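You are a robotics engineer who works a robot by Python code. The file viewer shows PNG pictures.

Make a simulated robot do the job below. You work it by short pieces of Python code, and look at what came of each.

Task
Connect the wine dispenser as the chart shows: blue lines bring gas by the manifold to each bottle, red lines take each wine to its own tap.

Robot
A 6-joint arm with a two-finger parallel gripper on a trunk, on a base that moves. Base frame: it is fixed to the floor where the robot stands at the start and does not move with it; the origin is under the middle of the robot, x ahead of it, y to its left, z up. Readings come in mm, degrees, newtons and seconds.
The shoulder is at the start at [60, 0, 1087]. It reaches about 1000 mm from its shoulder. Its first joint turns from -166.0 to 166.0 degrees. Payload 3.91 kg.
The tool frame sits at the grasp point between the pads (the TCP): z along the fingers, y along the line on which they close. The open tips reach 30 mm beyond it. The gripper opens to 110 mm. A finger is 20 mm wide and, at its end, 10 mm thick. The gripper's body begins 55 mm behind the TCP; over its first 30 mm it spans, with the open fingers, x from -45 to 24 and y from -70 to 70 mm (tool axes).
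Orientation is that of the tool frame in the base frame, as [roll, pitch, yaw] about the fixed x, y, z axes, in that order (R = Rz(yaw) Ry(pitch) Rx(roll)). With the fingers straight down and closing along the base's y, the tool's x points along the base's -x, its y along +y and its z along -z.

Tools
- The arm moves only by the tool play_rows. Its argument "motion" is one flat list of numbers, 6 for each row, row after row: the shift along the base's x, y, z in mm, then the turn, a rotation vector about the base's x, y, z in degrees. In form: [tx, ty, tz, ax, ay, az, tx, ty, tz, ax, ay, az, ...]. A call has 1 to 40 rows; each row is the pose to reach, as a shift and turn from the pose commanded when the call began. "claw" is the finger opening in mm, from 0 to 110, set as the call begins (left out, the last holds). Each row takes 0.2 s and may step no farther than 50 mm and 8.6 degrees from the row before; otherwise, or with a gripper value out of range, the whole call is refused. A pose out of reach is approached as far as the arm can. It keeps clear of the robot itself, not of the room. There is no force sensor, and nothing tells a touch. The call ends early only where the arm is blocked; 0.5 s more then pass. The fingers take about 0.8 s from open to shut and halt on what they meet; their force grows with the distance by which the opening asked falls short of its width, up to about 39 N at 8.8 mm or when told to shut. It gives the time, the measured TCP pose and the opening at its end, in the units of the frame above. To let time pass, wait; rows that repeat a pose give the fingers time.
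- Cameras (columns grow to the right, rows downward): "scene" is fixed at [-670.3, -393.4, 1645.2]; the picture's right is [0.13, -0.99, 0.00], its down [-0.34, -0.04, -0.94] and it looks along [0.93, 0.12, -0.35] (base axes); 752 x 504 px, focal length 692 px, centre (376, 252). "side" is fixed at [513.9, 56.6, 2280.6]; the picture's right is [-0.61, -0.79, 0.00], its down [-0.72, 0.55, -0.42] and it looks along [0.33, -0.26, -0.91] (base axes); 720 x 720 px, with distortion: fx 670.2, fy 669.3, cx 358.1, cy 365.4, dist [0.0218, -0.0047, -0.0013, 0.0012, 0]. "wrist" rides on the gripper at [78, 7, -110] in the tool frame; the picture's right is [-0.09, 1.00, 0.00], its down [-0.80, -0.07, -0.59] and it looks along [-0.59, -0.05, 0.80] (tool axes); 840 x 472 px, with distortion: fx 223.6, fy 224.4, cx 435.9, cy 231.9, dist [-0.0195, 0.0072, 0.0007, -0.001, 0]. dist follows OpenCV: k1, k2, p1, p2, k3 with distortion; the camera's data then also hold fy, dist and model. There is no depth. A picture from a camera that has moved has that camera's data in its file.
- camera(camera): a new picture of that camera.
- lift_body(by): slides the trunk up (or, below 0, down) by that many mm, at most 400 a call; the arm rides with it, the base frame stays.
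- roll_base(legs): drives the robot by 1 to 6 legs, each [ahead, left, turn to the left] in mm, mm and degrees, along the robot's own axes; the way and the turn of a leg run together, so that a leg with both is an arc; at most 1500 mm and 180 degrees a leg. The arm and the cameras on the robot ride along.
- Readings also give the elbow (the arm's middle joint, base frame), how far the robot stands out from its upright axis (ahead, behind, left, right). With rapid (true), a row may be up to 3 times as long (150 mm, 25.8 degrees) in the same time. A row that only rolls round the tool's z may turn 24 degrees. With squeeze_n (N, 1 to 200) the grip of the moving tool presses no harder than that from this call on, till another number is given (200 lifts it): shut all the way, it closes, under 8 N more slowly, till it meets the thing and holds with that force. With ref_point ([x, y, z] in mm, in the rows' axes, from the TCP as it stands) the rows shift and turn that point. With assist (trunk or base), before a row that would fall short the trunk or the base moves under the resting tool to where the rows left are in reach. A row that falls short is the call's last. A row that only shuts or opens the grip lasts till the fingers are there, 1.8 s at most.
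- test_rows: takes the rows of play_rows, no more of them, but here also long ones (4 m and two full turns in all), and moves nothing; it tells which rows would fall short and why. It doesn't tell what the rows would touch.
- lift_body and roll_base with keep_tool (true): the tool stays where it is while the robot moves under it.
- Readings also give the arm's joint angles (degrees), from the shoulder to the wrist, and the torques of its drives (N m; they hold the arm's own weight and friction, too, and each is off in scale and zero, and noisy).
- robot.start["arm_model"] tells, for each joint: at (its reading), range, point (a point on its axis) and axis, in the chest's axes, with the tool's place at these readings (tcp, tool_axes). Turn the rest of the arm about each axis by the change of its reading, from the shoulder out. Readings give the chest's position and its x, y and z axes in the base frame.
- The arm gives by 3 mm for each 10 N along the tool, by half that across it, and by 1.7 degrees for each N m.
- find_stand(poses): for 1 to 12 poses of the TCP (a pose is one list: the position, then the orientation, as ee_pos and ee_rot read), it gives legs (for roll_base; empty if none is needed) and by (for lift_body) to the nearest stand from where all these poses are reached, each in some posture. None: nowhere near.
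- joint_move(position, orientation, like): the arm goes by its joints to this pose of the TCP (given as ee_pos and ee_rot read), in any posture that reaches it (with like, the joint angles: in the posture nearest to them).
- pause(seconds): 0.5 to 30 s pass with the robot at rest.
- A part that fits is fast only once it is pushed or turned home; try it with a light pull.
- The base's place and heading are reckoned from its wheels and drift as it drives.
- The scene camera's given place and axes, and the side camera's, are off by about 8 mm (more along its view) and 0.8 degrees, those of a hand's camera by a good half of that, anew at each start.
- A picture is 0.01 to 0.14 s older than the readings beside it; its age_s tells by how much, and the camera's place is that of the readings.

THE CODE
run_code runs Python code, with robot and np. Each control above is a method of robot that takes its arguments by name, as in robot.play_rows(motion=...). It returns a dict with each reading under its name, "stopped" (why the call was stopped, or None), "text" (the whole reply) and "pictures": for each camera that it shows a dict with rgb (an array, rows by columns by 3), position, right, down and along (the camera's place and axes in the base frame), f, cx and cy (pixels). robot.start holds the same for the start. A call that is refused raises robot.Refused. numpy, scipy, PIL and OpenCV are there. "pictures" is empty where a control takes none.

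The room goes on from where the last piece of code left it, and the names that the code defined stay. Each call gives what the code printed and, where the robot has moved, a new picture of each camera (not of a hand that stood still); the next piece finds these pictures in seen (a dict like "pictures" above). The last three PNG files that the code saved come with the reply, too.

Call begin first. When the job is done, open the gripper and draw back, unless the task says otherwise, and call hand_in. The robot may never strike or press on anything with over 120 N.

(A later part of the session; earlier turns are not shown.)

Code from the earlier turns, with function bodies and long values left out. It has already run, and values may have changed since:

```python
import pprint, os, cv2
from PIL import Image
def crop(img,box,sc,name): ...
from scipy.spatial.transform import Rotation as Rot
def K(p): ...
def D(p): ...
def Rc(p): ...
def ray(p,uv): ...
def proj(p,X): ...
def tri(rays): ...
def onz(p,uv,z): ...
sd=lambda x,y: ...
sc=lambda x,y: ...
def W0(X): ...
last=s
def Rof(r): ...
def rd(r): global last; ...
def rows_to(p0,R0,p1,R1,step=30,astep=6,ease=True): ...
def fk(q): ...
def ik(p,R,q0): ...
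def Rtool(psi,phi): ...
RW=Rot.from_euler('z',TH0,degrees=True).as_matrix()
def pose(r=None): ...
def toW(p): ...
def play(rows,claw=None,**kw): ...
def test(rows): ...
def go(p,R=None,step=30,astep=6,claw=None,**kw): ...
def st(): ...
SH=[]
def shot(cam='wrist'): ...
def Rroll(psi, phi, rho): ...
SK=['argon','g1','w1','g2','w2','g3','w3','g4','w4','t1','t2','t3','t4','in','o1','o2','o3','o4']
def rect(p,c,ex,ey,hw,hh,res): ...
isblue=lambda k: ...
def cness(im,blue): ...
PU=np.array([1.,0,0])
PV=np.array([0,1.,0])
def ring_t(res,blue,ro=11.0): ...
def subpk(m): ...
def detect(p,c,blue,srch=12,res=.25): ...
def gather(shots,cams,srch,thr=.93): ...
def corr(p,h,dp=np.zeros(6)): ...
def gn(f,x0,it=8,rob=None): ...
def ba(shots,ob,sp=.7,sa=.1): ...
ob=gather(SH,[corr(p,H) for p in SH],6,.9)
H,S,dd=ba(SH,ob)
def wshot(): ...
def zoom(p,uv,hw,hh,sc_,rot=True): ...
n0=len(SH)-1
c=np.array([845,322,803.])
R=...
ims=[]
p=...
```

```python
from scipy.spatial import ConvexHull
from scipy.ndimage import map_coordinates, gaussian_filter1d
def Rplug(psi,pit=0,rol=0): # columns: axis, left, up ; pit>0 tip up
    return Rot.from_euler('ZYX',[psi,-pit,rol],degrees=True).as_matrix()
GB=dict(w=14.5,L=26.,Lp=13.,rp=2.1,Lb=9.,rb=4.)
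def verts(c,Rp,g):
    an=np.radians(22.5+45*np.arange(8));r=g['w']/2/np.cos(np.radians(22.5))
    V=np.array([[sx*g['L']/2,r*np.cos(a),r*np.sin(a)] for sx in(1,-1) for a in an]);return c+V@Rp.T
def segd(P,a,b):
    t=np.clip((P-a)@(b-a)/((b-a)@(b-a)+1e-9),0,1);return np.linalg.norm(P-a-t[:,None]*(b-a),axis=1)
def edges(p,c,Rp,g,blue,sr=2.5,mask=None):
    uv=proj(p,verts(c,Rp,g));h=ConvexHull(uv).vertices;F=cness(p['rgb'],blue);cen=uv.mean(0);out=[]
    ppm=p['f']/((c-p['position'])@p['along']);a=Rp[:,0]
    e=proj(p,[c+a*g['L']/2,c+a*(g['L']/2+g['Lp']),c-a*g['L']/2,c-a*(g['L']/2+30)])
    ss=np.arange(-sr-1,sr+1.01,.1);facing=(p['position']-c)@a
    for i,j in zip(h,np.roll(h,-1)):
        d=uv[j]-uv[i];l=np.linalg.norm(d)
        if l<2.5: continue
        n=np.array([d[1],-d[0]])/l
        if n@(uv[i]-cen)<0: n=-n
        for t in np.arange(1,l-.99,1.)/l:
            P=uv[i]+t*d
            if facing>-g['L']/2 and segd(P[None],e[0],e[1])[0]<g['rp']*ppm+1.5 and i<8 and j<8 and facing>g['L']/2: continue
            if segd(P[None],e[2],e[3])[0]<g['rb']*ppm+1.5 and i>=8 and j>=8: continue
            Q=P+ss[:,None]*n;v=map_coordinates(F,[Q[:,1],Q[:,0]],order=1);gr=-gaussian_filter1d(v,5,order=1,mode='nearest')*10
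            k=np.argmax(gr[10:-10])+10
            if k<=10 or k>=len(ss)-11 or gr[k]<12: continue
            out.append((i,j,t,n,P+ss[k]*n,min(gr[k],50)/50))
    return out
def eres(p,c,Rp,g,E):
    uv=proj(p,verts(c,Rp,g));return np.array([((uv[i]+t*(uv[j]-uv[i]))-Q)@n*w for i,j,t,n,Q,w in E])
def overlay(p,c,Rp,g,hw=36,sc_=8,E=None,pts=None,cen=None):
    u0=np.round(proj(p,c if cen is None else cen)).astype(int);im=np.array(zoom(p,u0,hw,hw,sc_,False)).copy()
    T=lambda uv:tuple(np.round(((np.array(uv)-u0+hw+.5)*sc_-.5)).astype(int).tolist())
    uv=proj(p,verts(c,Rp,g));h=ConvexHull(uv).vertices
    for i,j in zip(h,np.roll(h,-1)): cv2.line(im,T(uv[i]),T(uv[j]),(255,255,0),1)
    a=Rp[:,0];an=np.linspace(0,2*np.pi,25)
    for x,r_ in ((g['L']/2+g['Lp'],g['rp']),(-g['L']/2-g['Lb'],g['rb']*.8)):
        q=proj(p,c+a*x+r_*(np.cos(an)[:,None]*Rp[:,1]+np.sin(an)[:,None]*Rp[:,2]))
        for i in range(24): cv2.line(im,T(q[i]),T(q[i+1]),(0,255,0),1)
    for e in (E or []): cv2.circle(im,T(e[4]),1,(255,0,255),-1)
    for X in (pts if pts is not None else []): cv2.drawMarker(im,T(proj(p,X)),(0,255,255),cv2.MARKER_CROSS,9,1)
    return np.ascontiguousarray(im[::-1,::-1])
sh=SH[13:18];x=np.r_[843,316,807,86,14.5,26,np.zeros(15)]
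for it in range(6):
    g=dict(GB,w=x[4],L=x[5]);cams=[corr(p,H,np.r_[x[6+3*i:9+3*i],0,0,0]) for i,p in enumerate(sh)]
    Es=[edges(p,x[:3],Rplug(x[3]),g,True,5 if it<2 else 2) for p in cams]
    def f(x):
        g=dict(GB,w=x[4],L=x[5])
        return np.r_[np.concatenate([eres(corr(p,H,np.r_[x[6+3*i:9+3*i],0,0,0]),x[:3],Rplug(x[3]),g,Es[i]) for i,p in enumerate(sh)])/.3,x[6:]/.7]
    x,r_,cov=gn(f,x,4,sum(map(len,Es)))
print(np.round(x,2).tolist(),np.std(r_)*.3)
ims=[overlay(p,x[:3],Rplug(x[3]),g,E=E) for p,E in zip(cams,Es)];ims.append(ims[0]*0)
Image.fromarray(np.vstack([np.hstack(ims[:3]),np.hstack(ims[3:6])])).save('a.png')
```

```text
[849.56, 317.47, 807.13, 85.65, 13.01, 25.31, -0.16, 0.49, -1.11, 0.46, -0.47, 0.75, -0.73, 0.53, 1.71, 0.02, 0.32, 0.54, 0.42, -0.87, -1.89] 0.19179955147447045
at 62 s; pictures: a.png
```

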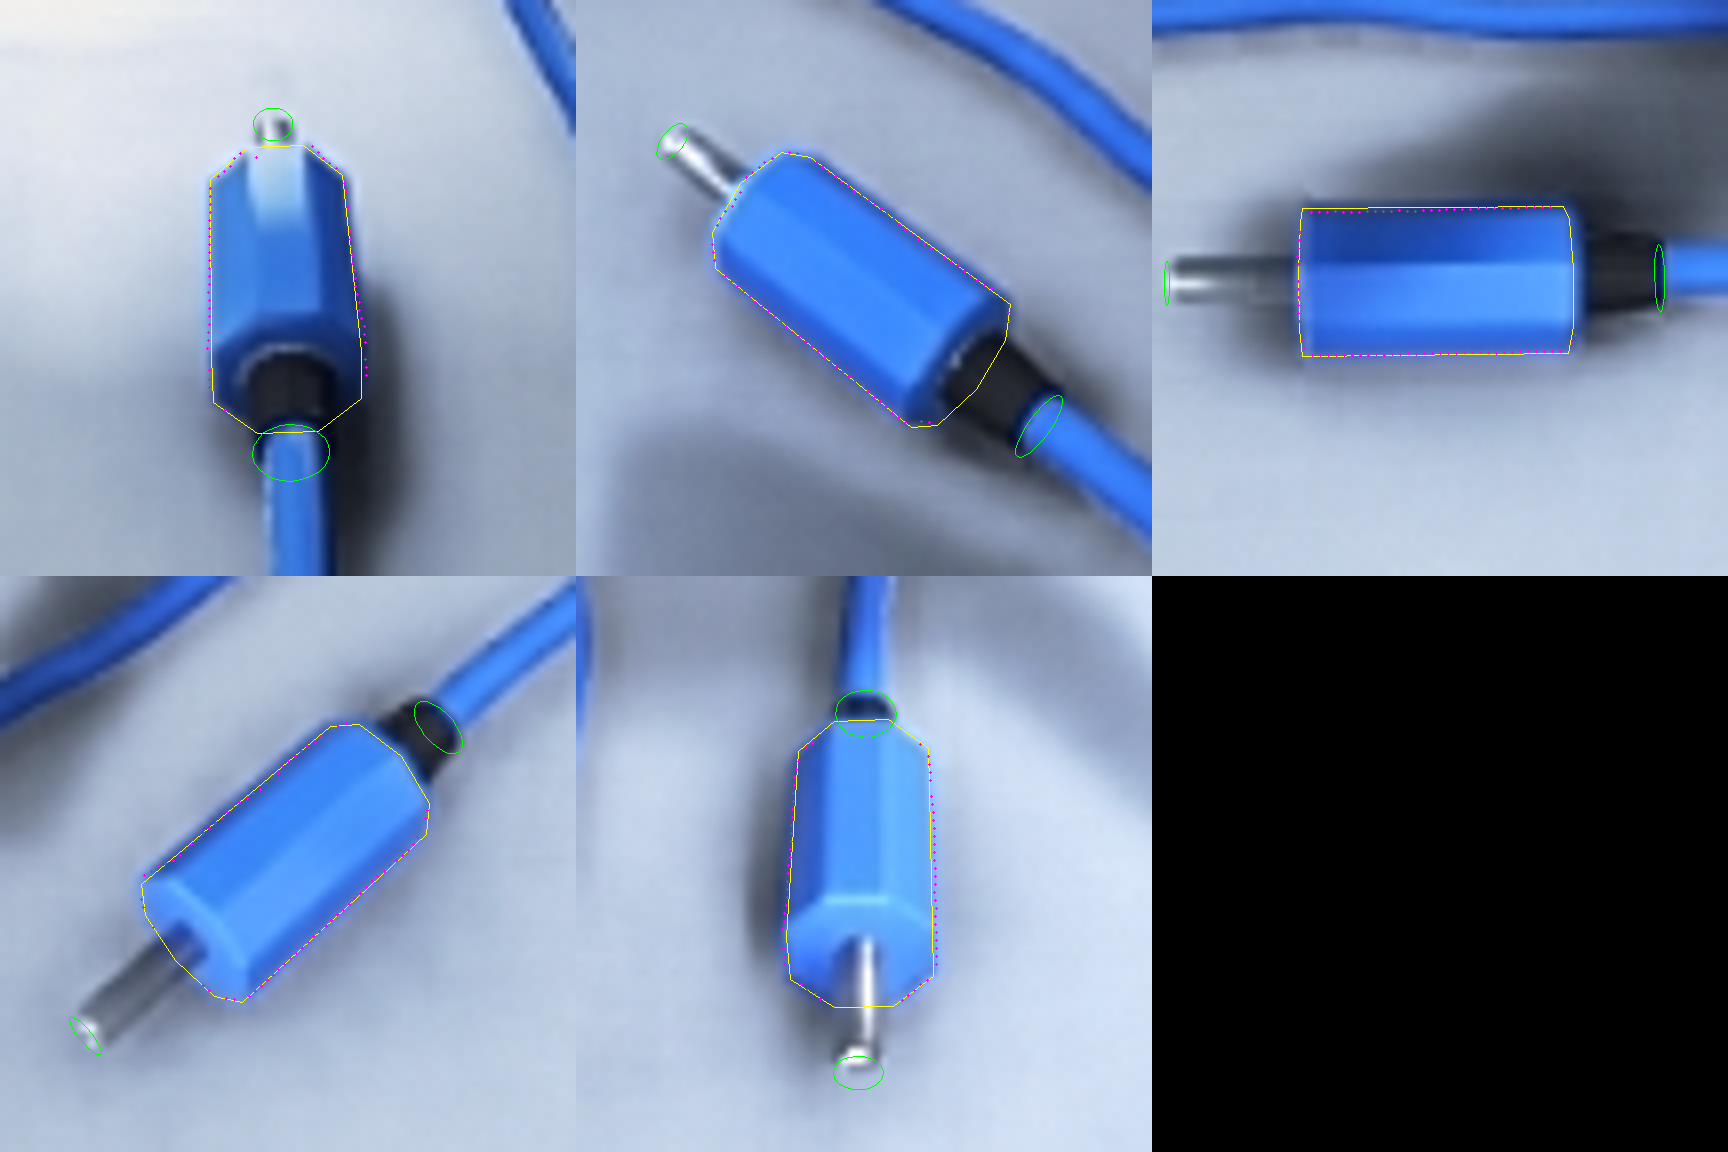

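```python
def verts(c,Rp,g):
    w=g['w']/2;h=g.get('h',g['w'])/2;k=g.get('k',.414)
    o=[(w,k*h),(k*w,h),(-k*w,h),(-w,k*h),(-w,-k*h),(-k*w,-h),(k*w,-h),(w,-k*h)]
    V=np.array([[sx*g['L']/2,a,b] for sx in(1,-1) for a,b in o]);return c+V@Rp.T
x=np.r_[849.5,317.5,807,86,13,25.3,13,0,0,0,np.zeros(15)]
def cams_(x): return [corr(p,H+np.r_[x[7:10],0,0,0],np.r_[x[10+3*i:13+3*i],0,0,0]) for i,p in enumerate(sh)]
for it in range(4):
    g=dict(GB,w=x[4],L=x[5],h=x[6]);Es=[edges(p,x[:3],Rplug(x[3]),g,True,2) for p in cams_(x)]
    def f(x):
        g=dict(GB,w=x[4],L=x[5],h=x[6])
        return np.r_[np.concatenate([eres(p,x[:3],Rplug(x[3]),g,E) for p,E in zip(cams_(x),Es)])/.6,x[7:10]/1.,x[10:]/.5]
    x,r_,cov=gn(f,x,4,sum(map(len,Es)))
print(np.round(x,2).tolist(),np.std(r_)*.6)
# rail half width from the wrist picture
p=corr(SH[-1],H);pt=dict(p,position=p['tR'].T@(p['position']-p['tp']));pt['right'],pt['down'],pt['along']=(p['tR'].T@Rc(p)).T
for uv in [(246,297),(616,274),(201,359),(669,339),(207,367),(660,349)]:
    o,d=ray(pt,uv);print(uv,o+d*(24-o[0])/d[0])
CT=np.mean([q['tR'].T@(q['position']-q['tp']) for q in SH],0);CR=Rot.from_matrix([q['tR'].T@Rc(q) for q in SH]).mean().as_matrix()
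print(CT,np.std([q['tR'].T@(q['position']-q['tp']) for q in SH],0),CT+CR@H[:3])
```

```text
[849.22, 317.61, 807.65, 85.71, 13.3, 25.51, 10.95, 0.16, 0.04, -0.04, -0.43, -0.13, -0.38, 0.71, -0.22, 0.29, -0.08, 0.51, 0.33, -0.09, -0.08, 0.08, -0.11, -0.08, -0.32] 0.19212048106152457
(246, 297) [ 24.  -52.1 -59.2]
(616, 274) [ 24.   52.3 -58.5]
(201, 359) [ 24.  -50.4 -76.4]
(669, 339) [ 24.   51.7 -76.3]
(207, 367) [ 24.  -47.4 -78.2]
(660, 349) [ 24.   48.5 -78.2]
[  78.6    6.8 -109.9] [0.8 1.  0.8] [  74.     8.1 -100.3]
at 62 s; pictures: none, as the robot has not moved
```

```python
GB.update(w=13.3,h=11.,L=25.5,Lp=12.5);GR=dict(GB,rp=3.6)
ZP=807.6;PHI=70.
CTc=CT+CR@H[:3];CRc=CR@Rot.from_rotvec(H[3:],degrees=True).as_matrix()
CMD=list(pose())
def blend(p,R,a=.15):
    CMD[0]=CMD[0]+a*(p-CMD[0]);CMD[1]=Rot.from_rotvec(a*Rot.from_matrix(R@CMD[1].T).as_rotvec()).as_matrix()@CMD[1]
def path(wps,step=30,astep=6,claw=None,learn=True,hold=0,**kw):
    p0,R0=CMD;pa,Ra=p0,R0;ab=[]
    for p,R in wps:
        R=Ra if R is None else R;p=np.array(p,float)
        for row in rows_to(pa,Ra,p,R,step,astep): ab.append((pa+row[:3],Rot.from_rotvec(row[3:],degrees=True).as_matrix()@Ra))
        pa,Ra=p,R
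    ab+=[ab[-1]]*hold
    while ab:
        ch,ab=ab[:36],ab[36:];p0,R0=CMD
        r=play([np.r_[p-p0,Rot.from_matrix(R@R0.T).as_rotvec(degrees=True)] for p,R in ch],claw,**kw);claw=None
        CMD[0],CMD[1]=ch[-1]
        if r['stopped'] or np.linalg.norm(pose()[0]-CMD[0])>12:
            print('short by',pose()[0]-CMD[0],r['text']);CMD[0],CMD[1]=pose();raise RuntimeError('stopped')
    if learn: blend(*pose())
    return r
def go(p,R=None,**kw): return path([(p,R)],**kw)
def rel(d,**kw): return path([(CMD[0]+np.array(d,float),None)],**kw)
def grip(w,**kw): return path([(CMD[0],None)],claw=w,hold=3,learn=False,**kw)
def wshot():
    rd(robot.pause(seconds=0.5));p=shot()
    Rm=Rot.from_matrix([p['tR'],Rc(p)@CR.T]).mean().as_matrix();pm=.5*(p['tp']+p['position']-Rm@CT)
    q=dict(p);q['mp'],q['mR']=pm,Rm;q['cmd']=(CMD[0].copy(),CMD[1].copy())
    return setcam(q,pm,Rm)
def setcam(p,tp,tR):
    q=dict(p);q['tp'],q['tR']=tp,tR;q['position']=tp+tR@CTc;q['right'],q['down'],q['along']=(tR@CRc).T;return q
def sil(p,c,Rp,g,F,u0,hw):
    uv=proj(p,verts(c,Rp,g));h=ConvexHull(uv).vertices;m=np.zeros((2*hw,2*hw),np.uint8)
    cv2.fillConvexPoly(m,np.round((uv[h]-u0+hw)*16).astype(np.int32),1,8,4);return m
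def coarse(p,c,psi,blue,g,srch=30,dpsi=(-30,-20,-10,0,10,20,30),z=None):
    F=np.clip((cness(p['rgb'],blue)-(55 if blue else 25))/50,0,1);best=(-9,)
    u0=np.round(proj(p,c)).astype(int);Fp=np.pad(F,200);hw=40
    W_=Fp[u0[1]+200-hw-srch:u0[1]+200+hw+srch,u0[0]+200-hw-srch:u0[0]+200+hw+srch]
    for d in dpsi:
        m=sil(p,c,Rplug(psi+d),g,F,u0,hw);ring=cv2.dilate(m,np.ones((9,9),np.uint8))-m
        t=(m/m.sum()-.8*ring/ring.sum()).astype(np.float32);mm=cv2.matchTemplate(W_.astype(np.float32),t,cv2.TM_CCORR);j,i=np.unravel_index(mm.argmax(),mm.shape)
        if mm[j,i]>best[0]: best=(mm[j,i],psi+d,proj(p,c)+[i-srch,j-srch])
    return onz(p,best[2],c[2]),best[1],best[0]
def fit_table(p,c,psi,blue,g,srs=(3,2,1.5,1.5)):
    x=np.r_[c[:2],psi];z=c[2]
    for sr in srs:
        E=edges(p,np.r_[x[:2],z],Rplug(x[2]),g,blue,sr);x0=x.copy()
        x,r_,cov=gn(lambda x:np.r_[eres(p,np.r_[x[:2],z],Rplug(x[2]),g,E)/.3,(x-x0)/[5,5,15]],x,4,len(E))
    return np.r_[x[:2],z],x[2],E,np.std(r_[:len(E)])*.3
DG=28.7;AOFF=-2.
def gpose(c,psi,up=0,back=0,phi=None):
    R=Rtool(psi,phi or PHI);a=Rplug(psi)[:,0];return c+a*(AOFF-back)-R[:,2]*DG+[0,0,up],R
def look(c,psi,blue,srch=30,dpsi=(-30,-20,-10,0,10,20,30)):
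    g=GB if blue else GR;p=wshot();c1,psi1,q=coarse(p,np.array(c,float),psi,blue,g,srch,dpsi);c1,psi1,E,e=fit_table(p,c1,psi1,blue,g)
    print('plug',c1,round(psi1,1),'score',round(float(q),2),'n',len(E),'rms',round(e,2),'meas-cmd',p['mp']-CMD[0]);return c1,psi1,overlay(p,c1,Rplug(psi1),g,E=E),p
c=np.array([884,438,ZP]);psi=90
path([([840,400,900],Rtool(0,85)),gpose(c,psi,up=45,back=10)],claw=34);st()
c,psi,im1,p=look(c,psi,True)
go(*gpose(c,psi,up=20));c,psi,im2,p=look(c,psi,True,6,(0,))
Image.fromarray(np.hstack([im1,im2])).save('a.png')
```

```text
p [885.  416.5 878.4] z [ -0.  34. -94.] gap 34.0 q [-3.3, 55.1, 0.0, 77.3, 26.5, 49.9, -104.3] t 68.9
plug [883.6 437.2 807.6] 90.8 score 0.76 n 65 rms 0.12 meas-cmd [ 0.1  0.5 -0.2]
plug [883.5 435.5 807.6] 91.2 score 0.74 n 76 rms 0.11 meas-cmd [ 0.3  0.8 -1. ]
at 71 s; pictures: scene, wrist, side, a.png
```

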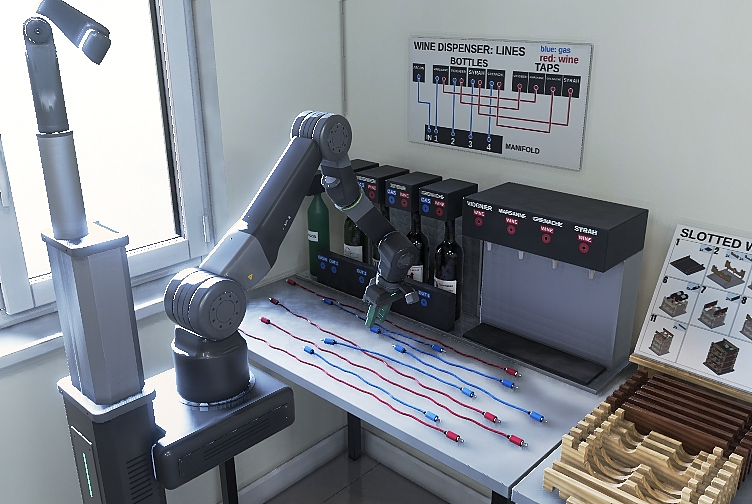

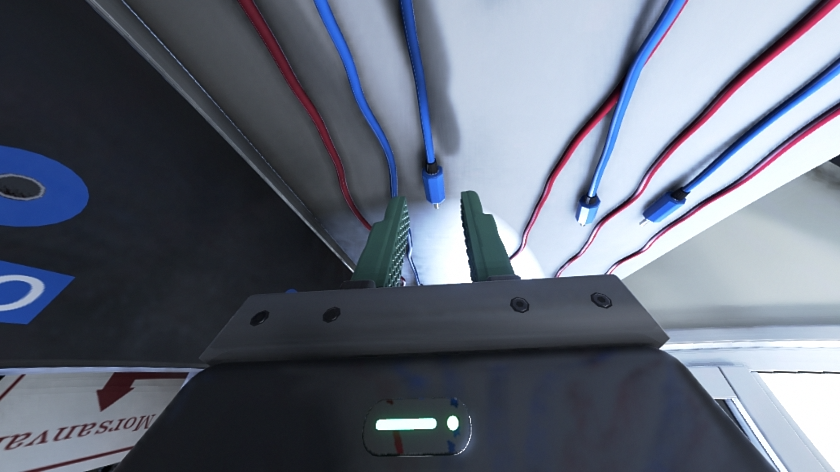

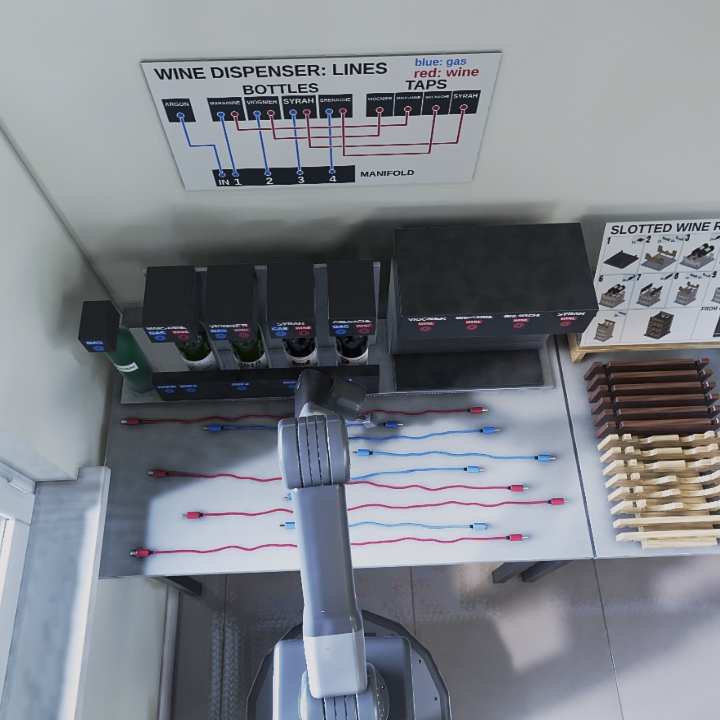

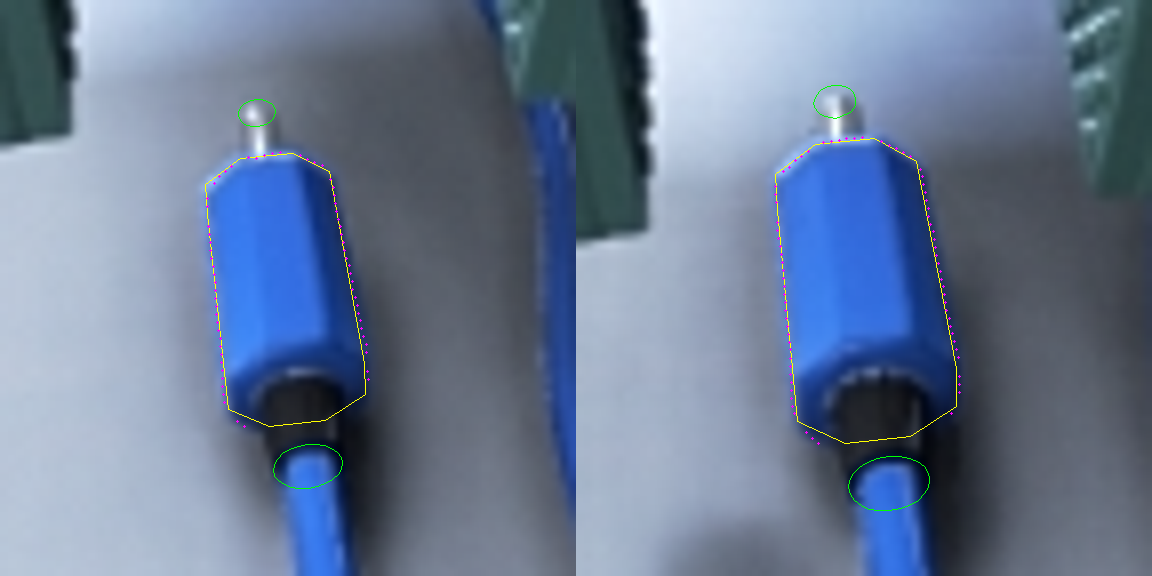

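```python
c=np.array([883.5,436.2,ZP]);psi=91.
ims=[]
for up in (4,1,-1,-2.5,-4):
    go(*gpose(c,psi,up=up),step=8,learn=up>0,claw=28)
    p=wshot();pc=setcam(p,*CMD);c1,psi1,E,e=fit_table(pc,c,psi,True,GB)
    print(up,'apparent',np.round(c1-c,2).tolist(),round(psi1,1),'meas-cmd',p['mp']-CMD[0],last['joint torques'])
    ims.append(overlay(pc,c1,Rplug(psi1),GB,E=E,sc_=6))
go(*gpose(c,psi,up=2),learn=False)
Image.fromarray(np.hstack(ims[1:])).save('a.png')
```

```text
4 apparent [-0.18, -1.21, 0.0] 91.0 meas-cmd [-0.2  0.9  0.7] [-0.67, -36.19, -0.28, -4.94, -0.25, -0.07, -0.05]
1 apparent [0.32, -0.51, 0.0] 90.9 meas-cmd [-0.4  0.2  0.3] [-0.75, -35.65, -0.42, -4.61, -0.25, -0.02, -0.05]
-1 apparent [0.21, -0.4, 0.0] 91.1 meas-cmd [-0.2  0.1  1. ] [-0.8, -35.97, -0.16, -4.67, -0.3, -0.07, -0.09]
-2.5 apparent [-0.02, -0.63, 0.0] 91.1 meas-cmd [-0.2  0.9  0.2] [-0.5, -36.2, -0.01, -4.3, -0.25, -0.11, -0.09]
-4 apparent [0.06, -1.33, 0.0] 91.0 meas-cmd [0.5 0.4 0.7] [-0.49, -34.65, 0.21, -2.88, -0.27, 0.14, -0.09]
at 77 s; pictures: scene, wrist, side, a.png
```

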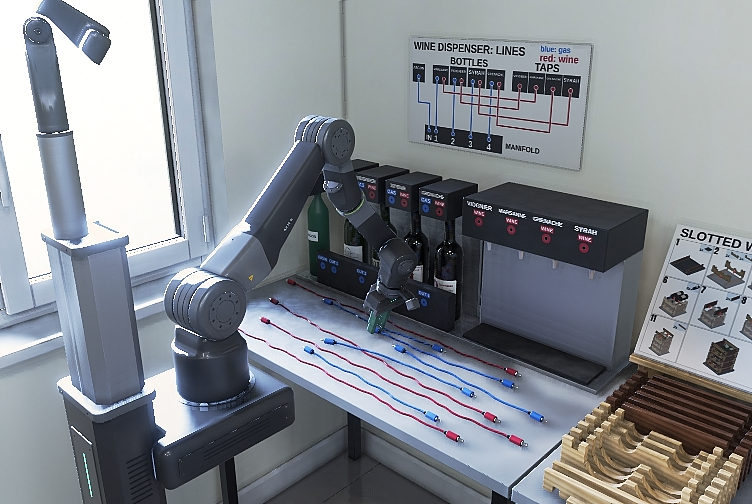

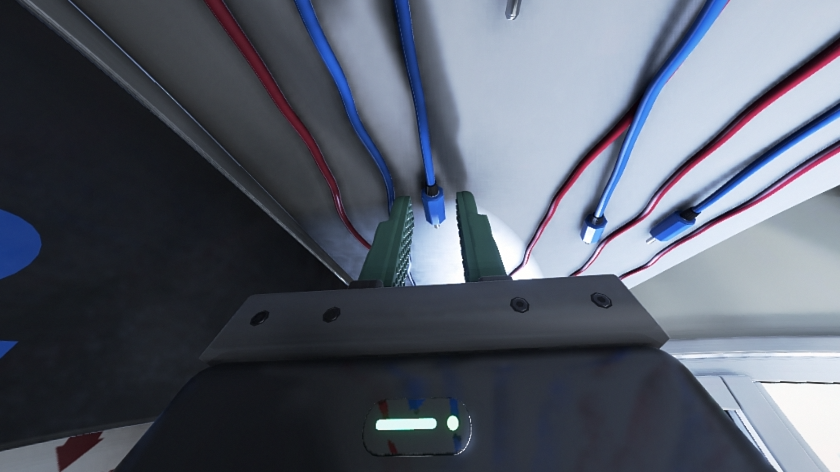

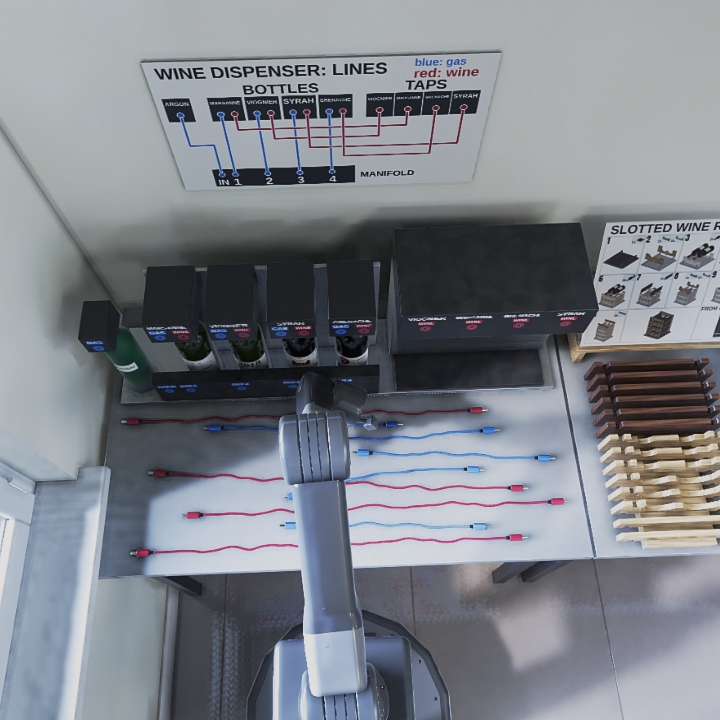

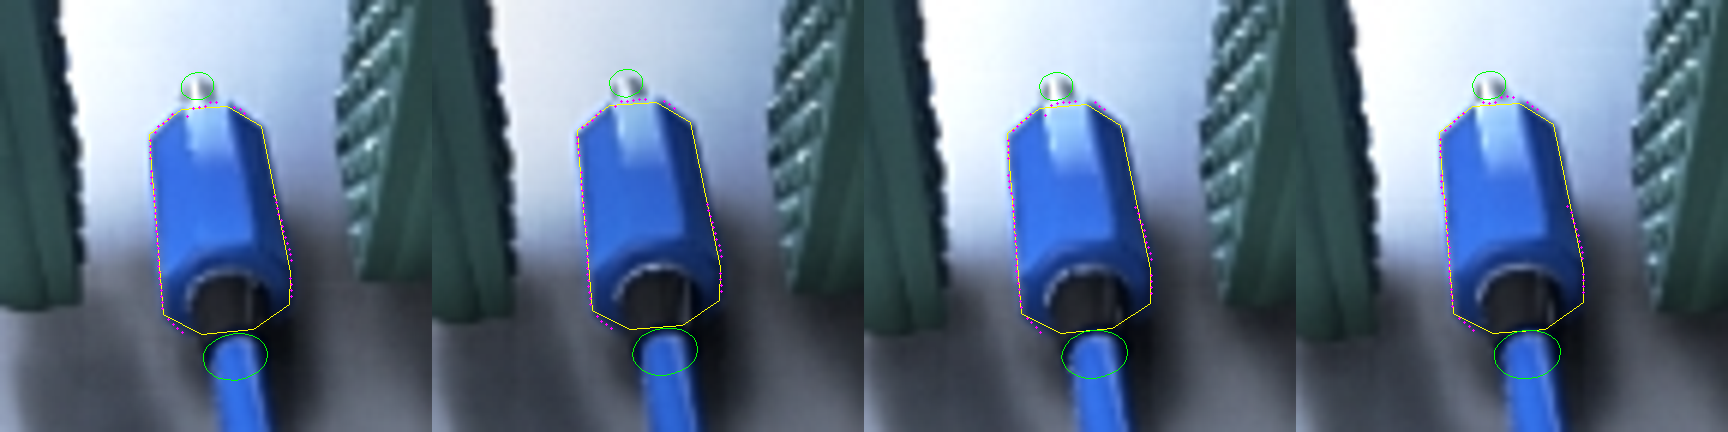

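```python
go(*gpose(c,psi,up=-1.5),step=8,learn=False);p0=wshot()
grip(0);print(last['finger_gap']);p1=wshot();print(last['finger_gap'])
rel([0,0,40],step=12);p2=wshot();st()
Image.fromarray(np.hstack([np.array(zoom(p,(434,210),36,36,8)) for p in (p0,p1,p2)])).save('a.png')
```

```text
12.4
12.4
p [883.3 423.  874.9] z [ -1.  34. -94.] gap 12.4 q [-4.0, 55.6, 0.0, 77.4, 26.9, 49.3, -105.3] t 81.6
at 82 s; pictures: scene, wrist, side, a.png
```

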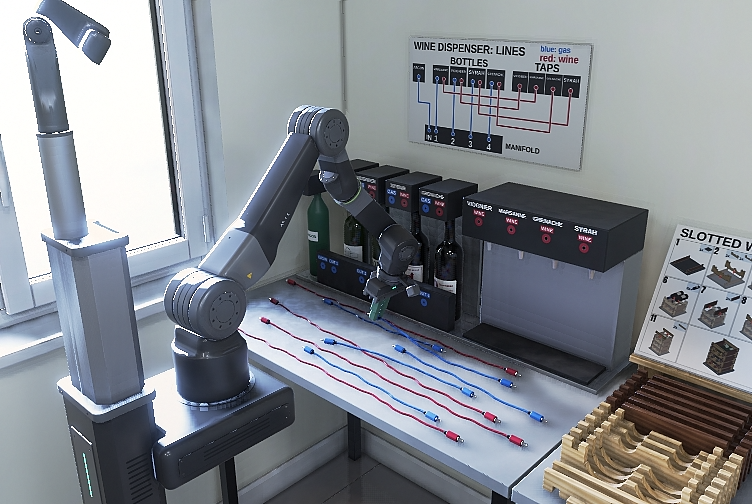

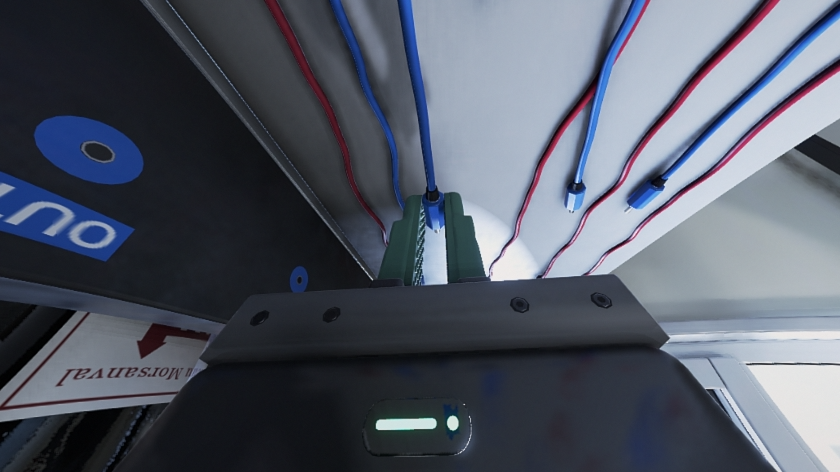

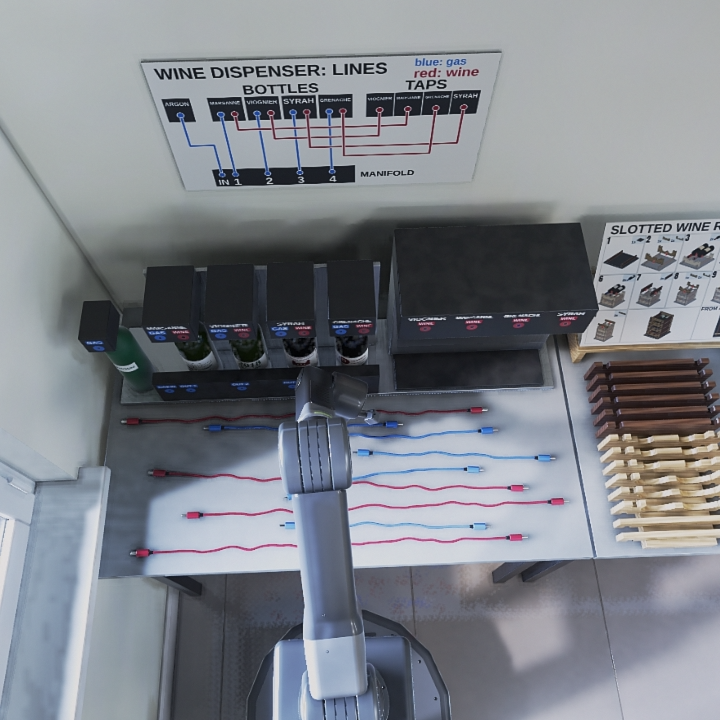

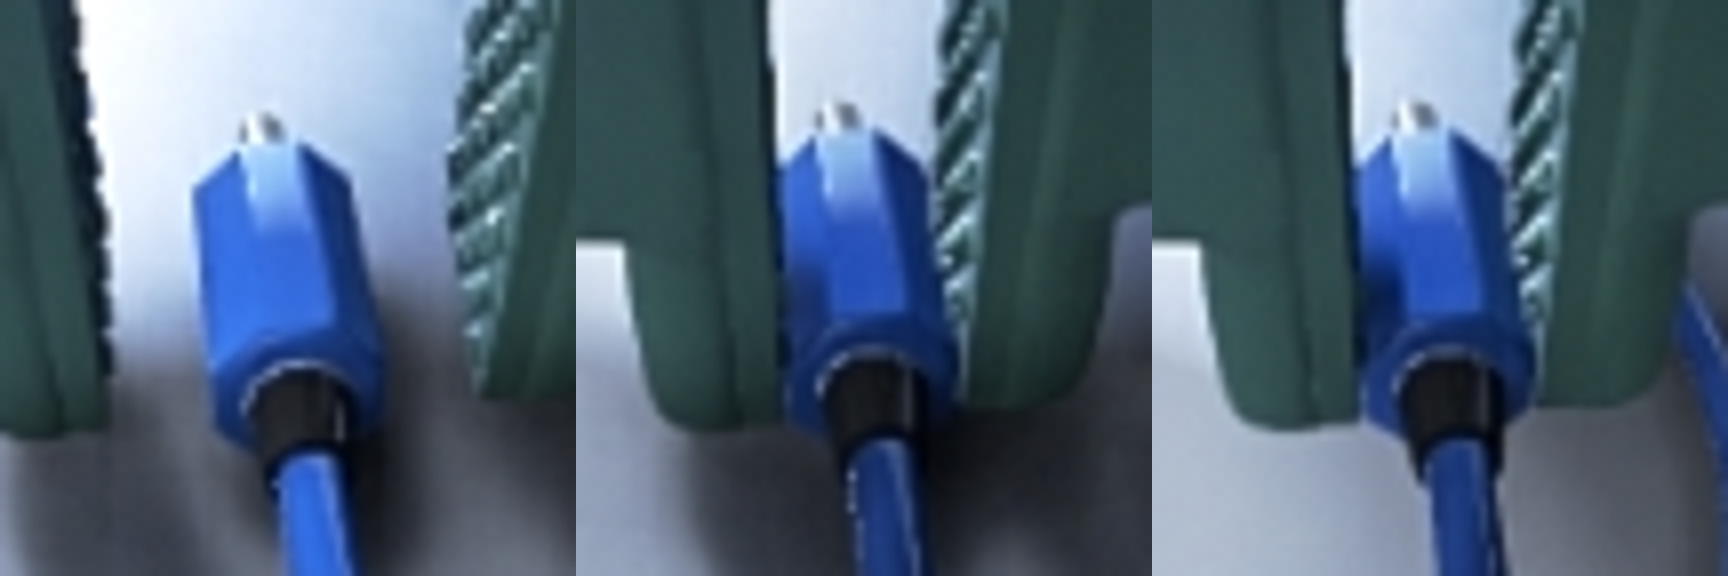

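```python
GB.update(w=13.8,h=13.8,L=25.8,Lp=12.,Lb=8.,rb=4.2,rc=2.3);GR=dict(GB,rp=3.6);ZP=807.3
def feats(g):
    F=[];w=g['w']/2;k=.414*w;L=g['L']/2
    for sg in(1,-1):
        for t in np.linspace(.15,.75,5): F.append(([L,sg*(k+t*(w-k)),w-t*(w-k)],[0,sg,-1],[0,sg,1],'f'))
    for y in np.linspace(-2,2,3): F.append(([L,y,w],[0,1,0],[0,0,1],'t'))
    for a in np.radians(np.linspace(-80,80,13)): F.append(([-L,g['rb']*np.sin(a),g['rb']*np.cos(a)],[0,np.cos(a),-np.sin(a)],[0,-np.sin(a),-np.cos(a)],'b'))
    for a in np.radians(np.linspace(-75,75,7)): F.append(([-L-g['Lb'],g['rc']*np.sin(a),g['rc']*np.cos(a)],[0,np.cos(a),-np.sin(a)],[0,np.sin(a),np.cos(a)],'c'))
    return [(np.array(a,float),np.array(b,float),np.array(c_,float),d) for a,b,c_,d in F]
def fedges(p,c,Rp,g,blue,sr):
    Fm=cness(p['rgb'],blue);ss=np.arange(-sr-1,sr+1.01,.1);out=[]
    for X,t,o,kind in feats(g):
        P,Pt,Po=proj(p,c+np.array([X,X+.1*t,X+.1*o])@Rp.T);d=(Pt-P)/np.linalg.norm(Pt-P);n=np.array([d[1],-d[0]])
        if n@(Po-P)<0:n=-n
        Q=P+ss[:,None]*n;v=map_coordinates(Fm,[Q[:,1],Q[:,0]],order=1);gr=-gaussian_filter1d(v,5,order=1,mode='nearest')*10
        k=np.argmax(gr[10:-10])+10
        if k<=10 or k>=len(ss)-11 or gr[k]<8: continue
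        out.append((X,kind,0,n,P+ss[k]*n,min(gr[k],25)/25*(.5 if kind=='t' else 1)))
    return out
def toolcam(p): return setcam(p,np.zeros(3),np.eye(3))
RG=Rtool(0,PHI)
def hand_pose(x):  # x: along, left, up, yaw, pitch ; in tool frame
    return RG.T@(RG[:,2]*DG+x[:3]),RG.T@Rplug(x[3],x[4])
def fit_hand(p,x0,blue,sig=(1.2,1,1.,1.5,8),xi=None,srs=(3,2,1.5,1.5)):
    g=GB if blue else GR;pt=toolcam(p);x0=np.array(x0,float);x=x0.copy() if xi is None else np.array(xi,float)
    for sr in srs:
        E=fedges(pt,*hand_pose(x),g,blue,sr)
        def f(x):
            c,Rp=hand_pose(x);uv=proj(pt,c+np.array([e[0] for e in E])@Rp.T)
            return np.r_[[(a-e[4])@e[3]*e[5]/.4 for a,e in zip(uv,E)],(x-x0)/sig]
        x,r_,cov=gn(f,x,4,len(E))
    print('hand',np.round(x,2).tolist(),'n',len(E),'rms',round(np.std(r_[:len(E)])*.4,2),{k:round(float(np.mean([a*.4 for a,e in zip(r_,E) if e[1]==k] or [9])),2) for k in 'ftbc'})
    return x,overlay(pt,*hand_pose(x),g,E=E,hw=30,sc_=9)
ims=[]
for p in (p0,p1,p2):
    xh,im=fit_hand(p,[1.5,0,.7,0,0],True);ims.append(im)
Image.fromarray(np.hstack(ims)).save('a.png')
```

```text
hand [1.21, -0.28, 0.0, -0.13, -0.71] n 33 rms 0.18 {'f': -0.03, 't': 0.08, 'b': -0.09, 'c': -0.06}
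hand [1.9, -0.33, 0.67, -0.51, -0.98] n 32 rms 0.16 {'f': -0.03, 't': -0.1, 'b': -0.11, 'c': -0.09}
hand [2.02, -0.4, 0.62, -0.94, -0.87] n 31 rms 0.17 {'f': -0.06, 't': -0.08, 'b': -0.15, 'c': -0.11}
at 82 s; pictures: a.png
```

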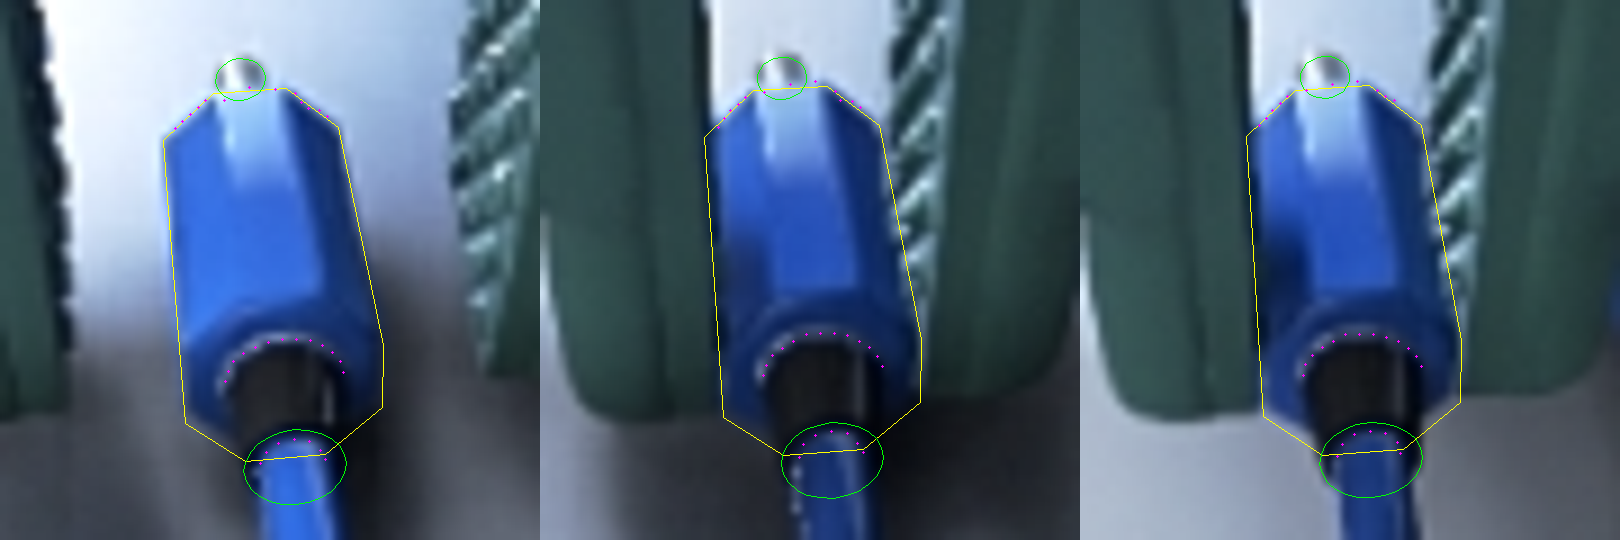

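```python
def chest():
    return RW.T@np.array(last['chest position']),RW.T@np.array(last['chest axes']).T
def check(wps,v=False):
    cp,cR=chest();q=np.array(last['joint angles']);pa,Ra=CMD;mx=0;qs=[];em=0
    for p,R in wps:
        R=Ra if R is None else R
        for row in rows_to(pa,Ra,p,R,30,6):
            q1,e=ik(cR.T@(pa+row[:3]-cp),cR.T@Rot.from_rotvec(row[3:],degrees=True).as_matrix()@Ra,q);mx=max(mx,abs(q1-q).max());q=q1;qs.append(q);em=max(em,e)
        pa,Ra=np.array(p,float),R
    qs=np.array(qs);print('check: maxstep %.1f err %.1f min'%(mx,em),qs.min(0),'max',qs.max(0),'end',q);return em<1 and mx<25
PA=Rplug(0.18)  # panel axes: in, left, up
def tip_tool(xh,g=GB):
    c,Rp=hand_pose(xh);return c+Rp[:,0]*(g['L']/2+g['Lp'])
def ipose(k,xh,off,rho=0,d=(0,0)):
    x=np.array(xh,float).copy();x[4]+=0.7;x[3]*=.5
    R=PA@Rot.from_euler('x',rho,degrees=True).as_matrix()@hand_pose(x)[1].T
    return S[k]+PA@np.array([-off,d[0],d[1]])-R@tip_tool(xh),R
wps=[([870,400,910],Rtool(60,PHI)),([890,360,915],Rtool(0,PHI)),ipose('o4',xh,20)]
if check(wps): path(wps,step=25,astep=5)
st();p=wshot();xh,im=fit_hand(p,[2,0,.6,0,0],True)
zoom(p,(434,220),60,50,9).save('a.png');Image.fromarray(im).save('b.png')
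```

```text
check: maxstep 12.6 err 0.0 min [  -6.3   46.4    0.    79.4   -6.9   18.  -101.4] max [-2.8 54.3  0.  95.3 28.5 46.9 12.1] end [-5.5 51.5  0.  86.9 -4.5 21.5  8.4]
p [933.6 356.4 903.1] z [ 34.   1. -94.] gap 12.4 q [-5.2, 51.4, 0.0, 86.3, -3.5, 22.3, 7.4] t 86.2
hand [2.23, -0.06, 0.84, -0.57, 0.22] n 30 rms 0.18 {'f': -0.02, 't': 0.0, 'b': 0.02, 'c': -0.0}
at 87 s; pictures: scene, wrist, side, a.png, b.png
```

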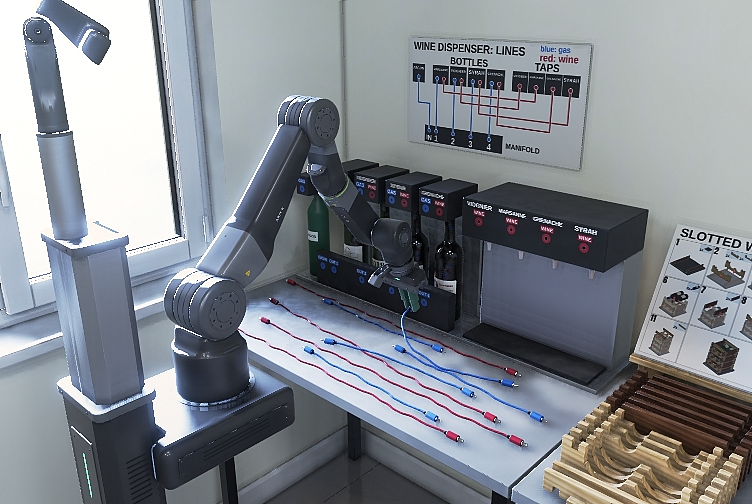

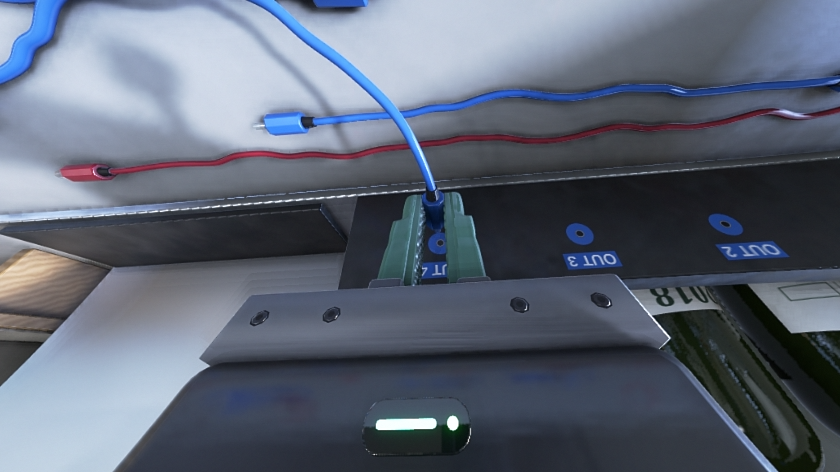

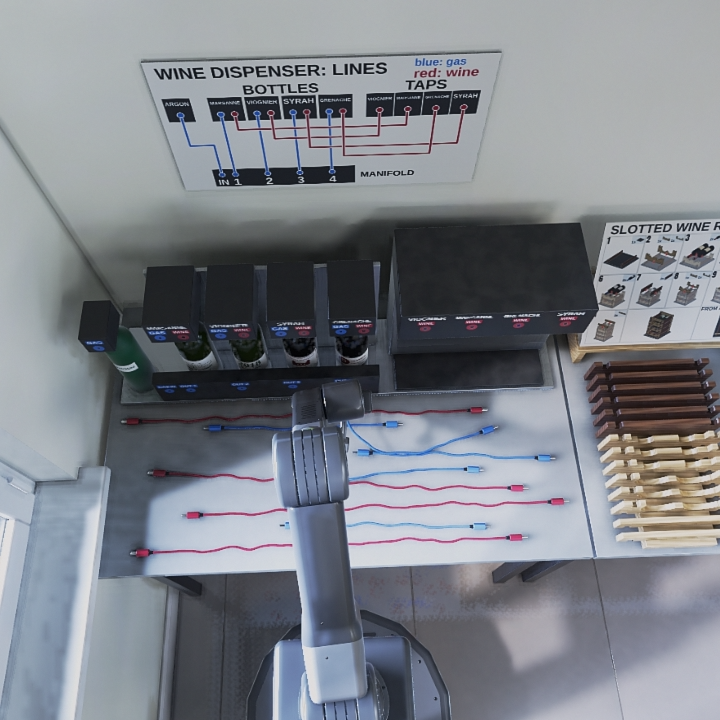

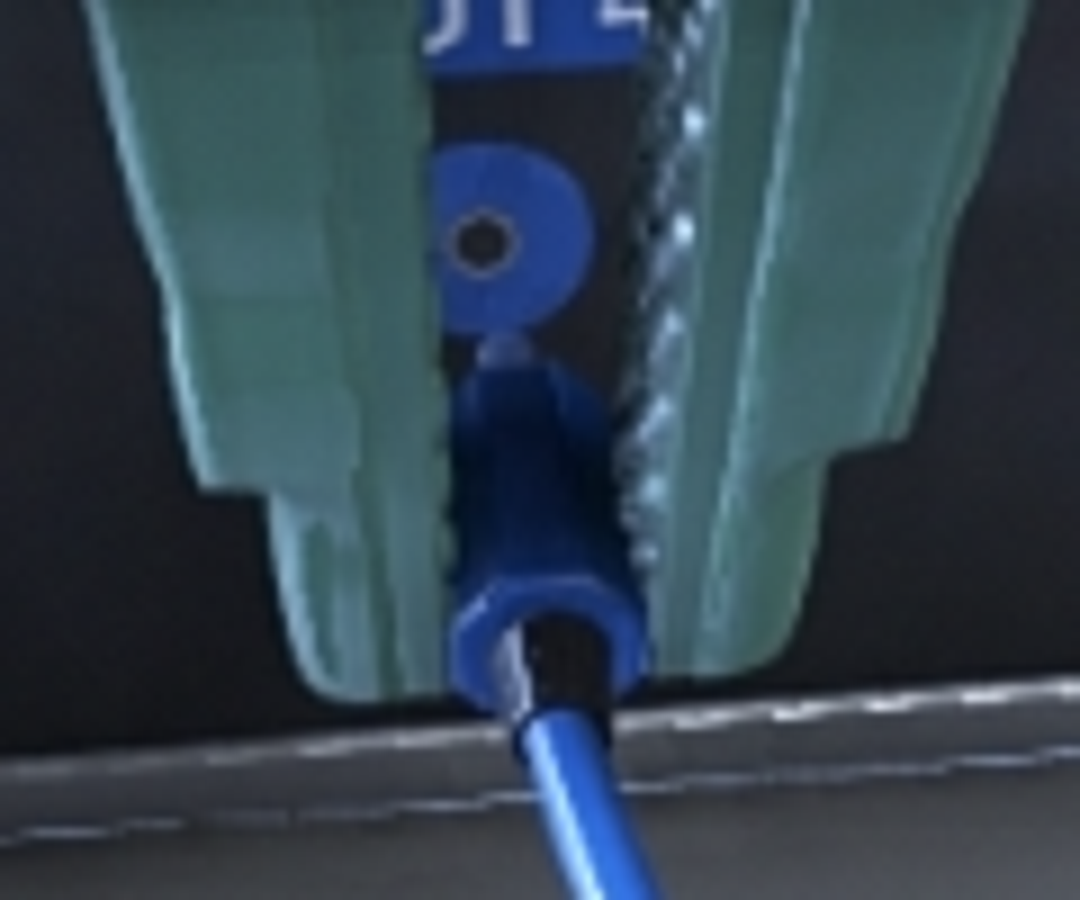

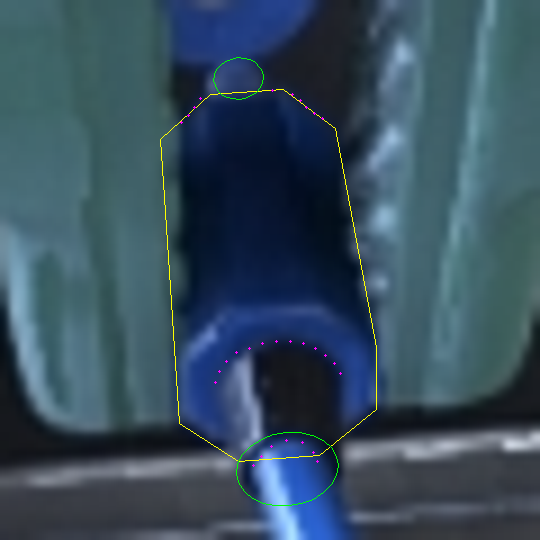

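```python
MASK=np.ones((472,840),np.uint8)
cv2.fillPoly(MASK,[np.array([(240,292),(365,278),(378,240),(398,213),(402,188),(464,186),(470,211),(483,238),(496,270),(620,268),(675,340),(840,472),(100,472),(195,358)],np.int32)],0)
MASK2=MASK.copy();cv2.fillPoly(MASK2,[np.array([(426,235),(443,235),(444,280),(423,280)],np.int32)],1)
used=set()
def localize(p,target=None,sr=2.,mask=None,v=True,sp=1.5):
    mask=MASK2 if mask is None else mask
    Fs={True:cness(p['rgb'],True),False:cness(p['rgb'],False)};x=np.zeros(6);an=np.radians(np.arange(0,360,10))
    cam=lambda x:setcam(p,p['tp']+x[:3],Rot.from_rotvec(x[3:],degrees=True).as_matrix()@p['tR'])
    for sr_ in (sr+1.5,sr,1.2):
        q=cam(x);E=[];ss=np.arange(-sr_-1,sr_+1.01,.1)
        for k in SK:
            d=S[k]-q['position']
            if k in used or d@q['along']<60 or np.linalg.norm(d)>330: continue
            o=np.cos(an)[:,None]*PA[:,1]+np.sin(an)[:,None]*PA[:,2];t=-np.sin(an)[:,None]*PA[:,1]+np.cos(an)[:,None]*PA[:,2]
            X=S[k]+RO*o;P=proj(q,X);Pt=proj(q,X+.1*t)-P;Po=proj(q,X+.1*o)-P
            for i in range(len(an)):
                if not(8<P[i,0]<832 and 8<P[i,1]<464) or not mask[int(round(P[i,1])),int(round(P[i,0]))]: continue
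                n=np.array([Pt[i,1],-Pt[i,0]]);n/=np.linalg.norm(n)*np.sign(n@Po[i])
                Q=P[i]+ss[:,None]*n;vv=map_coordinates(Fs[isblue(k)],[Q[:,1],Q[:,0]],order=1);gr=-gaussian_filter1d(vv,5,order=1,mode='nearest')*10;j=np.argmax(gr[10:-10])+10
                if j<=10 or j>=len(ss)-11 or gr[j]<12: continue
                E.append((X[i],n,P[i]+ss[j]*n,k,2.5 if k==target else 1.))
        if len(E)<4: print('no rings');return p
        XX=np.array([e[0] for e in E]);NN=np.array([e[1] for e in E]);QQ=np.array([e[2] for e in E]);ww=np.array([e[4] for e in E])
        x,r_,cov=gn(lambda x:np.r_[((proj(cam(x),XX)-QQ)*NN).sum(1)*ww/.5,x[:3]/sp,x[3:]/.15],x,4,len(E))
    rr=r_[:len(E)]*.5/ww
    if v: print('loc',np.round(x,2).tolist(),{k:(sum(e[3]==k for e in E),round(float(np.mean([a for a,e in zip(rr,E) if e[3]==k])),2),round(float(np.std([a for a,e in zip(rr,E) if e[3]==k])),2)) for k in sorted(set(e[3] for e in E))})
    return cam(x)
RO=11.
def tiperr(q,k,xh): return PA.T@(q['tp']+q['tR']@tip_tool(xh)-S[k])
def view(q,k,xh,blue=True):
    c,Rp=hand_pose(xh);g=GB if blue else GR
    return overlay(q,q['tp']+q['tR']@c,q['tR']@Rp,g,hw=32,sc_=9,pts=[S[k]],cen=q['tp']+q['tR']@(c+Rp[:,0]*14))
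q=localize(p,'o4');xh=np.array([2.1,-.2,.7,-.7,-.4]);e=tiperr(q,'o4',xh);print(e,'true-cmd',q['tp']-CMD[0]);im0=view(q,'o4',xh)
rel(PA@(np.array([-8,0,0])-e),step=6,learn=False);p=wshot();q=localize(p,'o4');e=tiperr(q,'o4',xh);print(e,'true-cmd',q['tp']-CMD[0]);im1=view(q,'o4',xh)
rel(PA@(np.array([-3,0,0])-e),step=6,learn=False);p=wshot();q=localize(p,'o4');e=tiperr(q,'o4',xh);print(e,'true-cmd',q['tp']-CMD[0],last['joint torques']);im2=view(q,'o4',xh)
Image.fromarray(np.hstack([im0,im1,im2])).save('a.png');zoom(p,(434,225),25,25,18).save('b.png')
```

```text
loc [-0.61, -0.79, 1.19, -0.04, 0.14, -0.0] {'o2': (35, 0.54, 0.28), 'o3': (36, 0.54, 0.16), 'o4': (15, 0.05, 0.19)}
[-21.1  -1.8   1.9] true-cmd [-1.  -1.8  1.7]
loc [-0.7, -0.71, 1.37, -0.05, 0.13, 0.06] {'o2': (34, 0.55, 0.33), 'o3': (36, 0.6, 0.26), 'o4': (9, 0.05, 0.18)}
[-6.2  1.4 -0.1] true-cmd [ 0.8 -0.5  1.6]
loc [-0.35, -0.24, 1.7, -0.03, 0.16, 0.06] {'o2': (32, 0.5, 0.34), 'o3': (36, 0.6, 0.28), 'o4': (8, 0.06, 0.17)}
[-3.1 -0.5 -0.6] true-cmd [ 0.7 -1.   1. ] [-0.66, -34.61, -0.26, -5.18, -0.57, -0.49, -0.02]
at 89 s; pictures: scene, wrist, side, a.png, b.png
```

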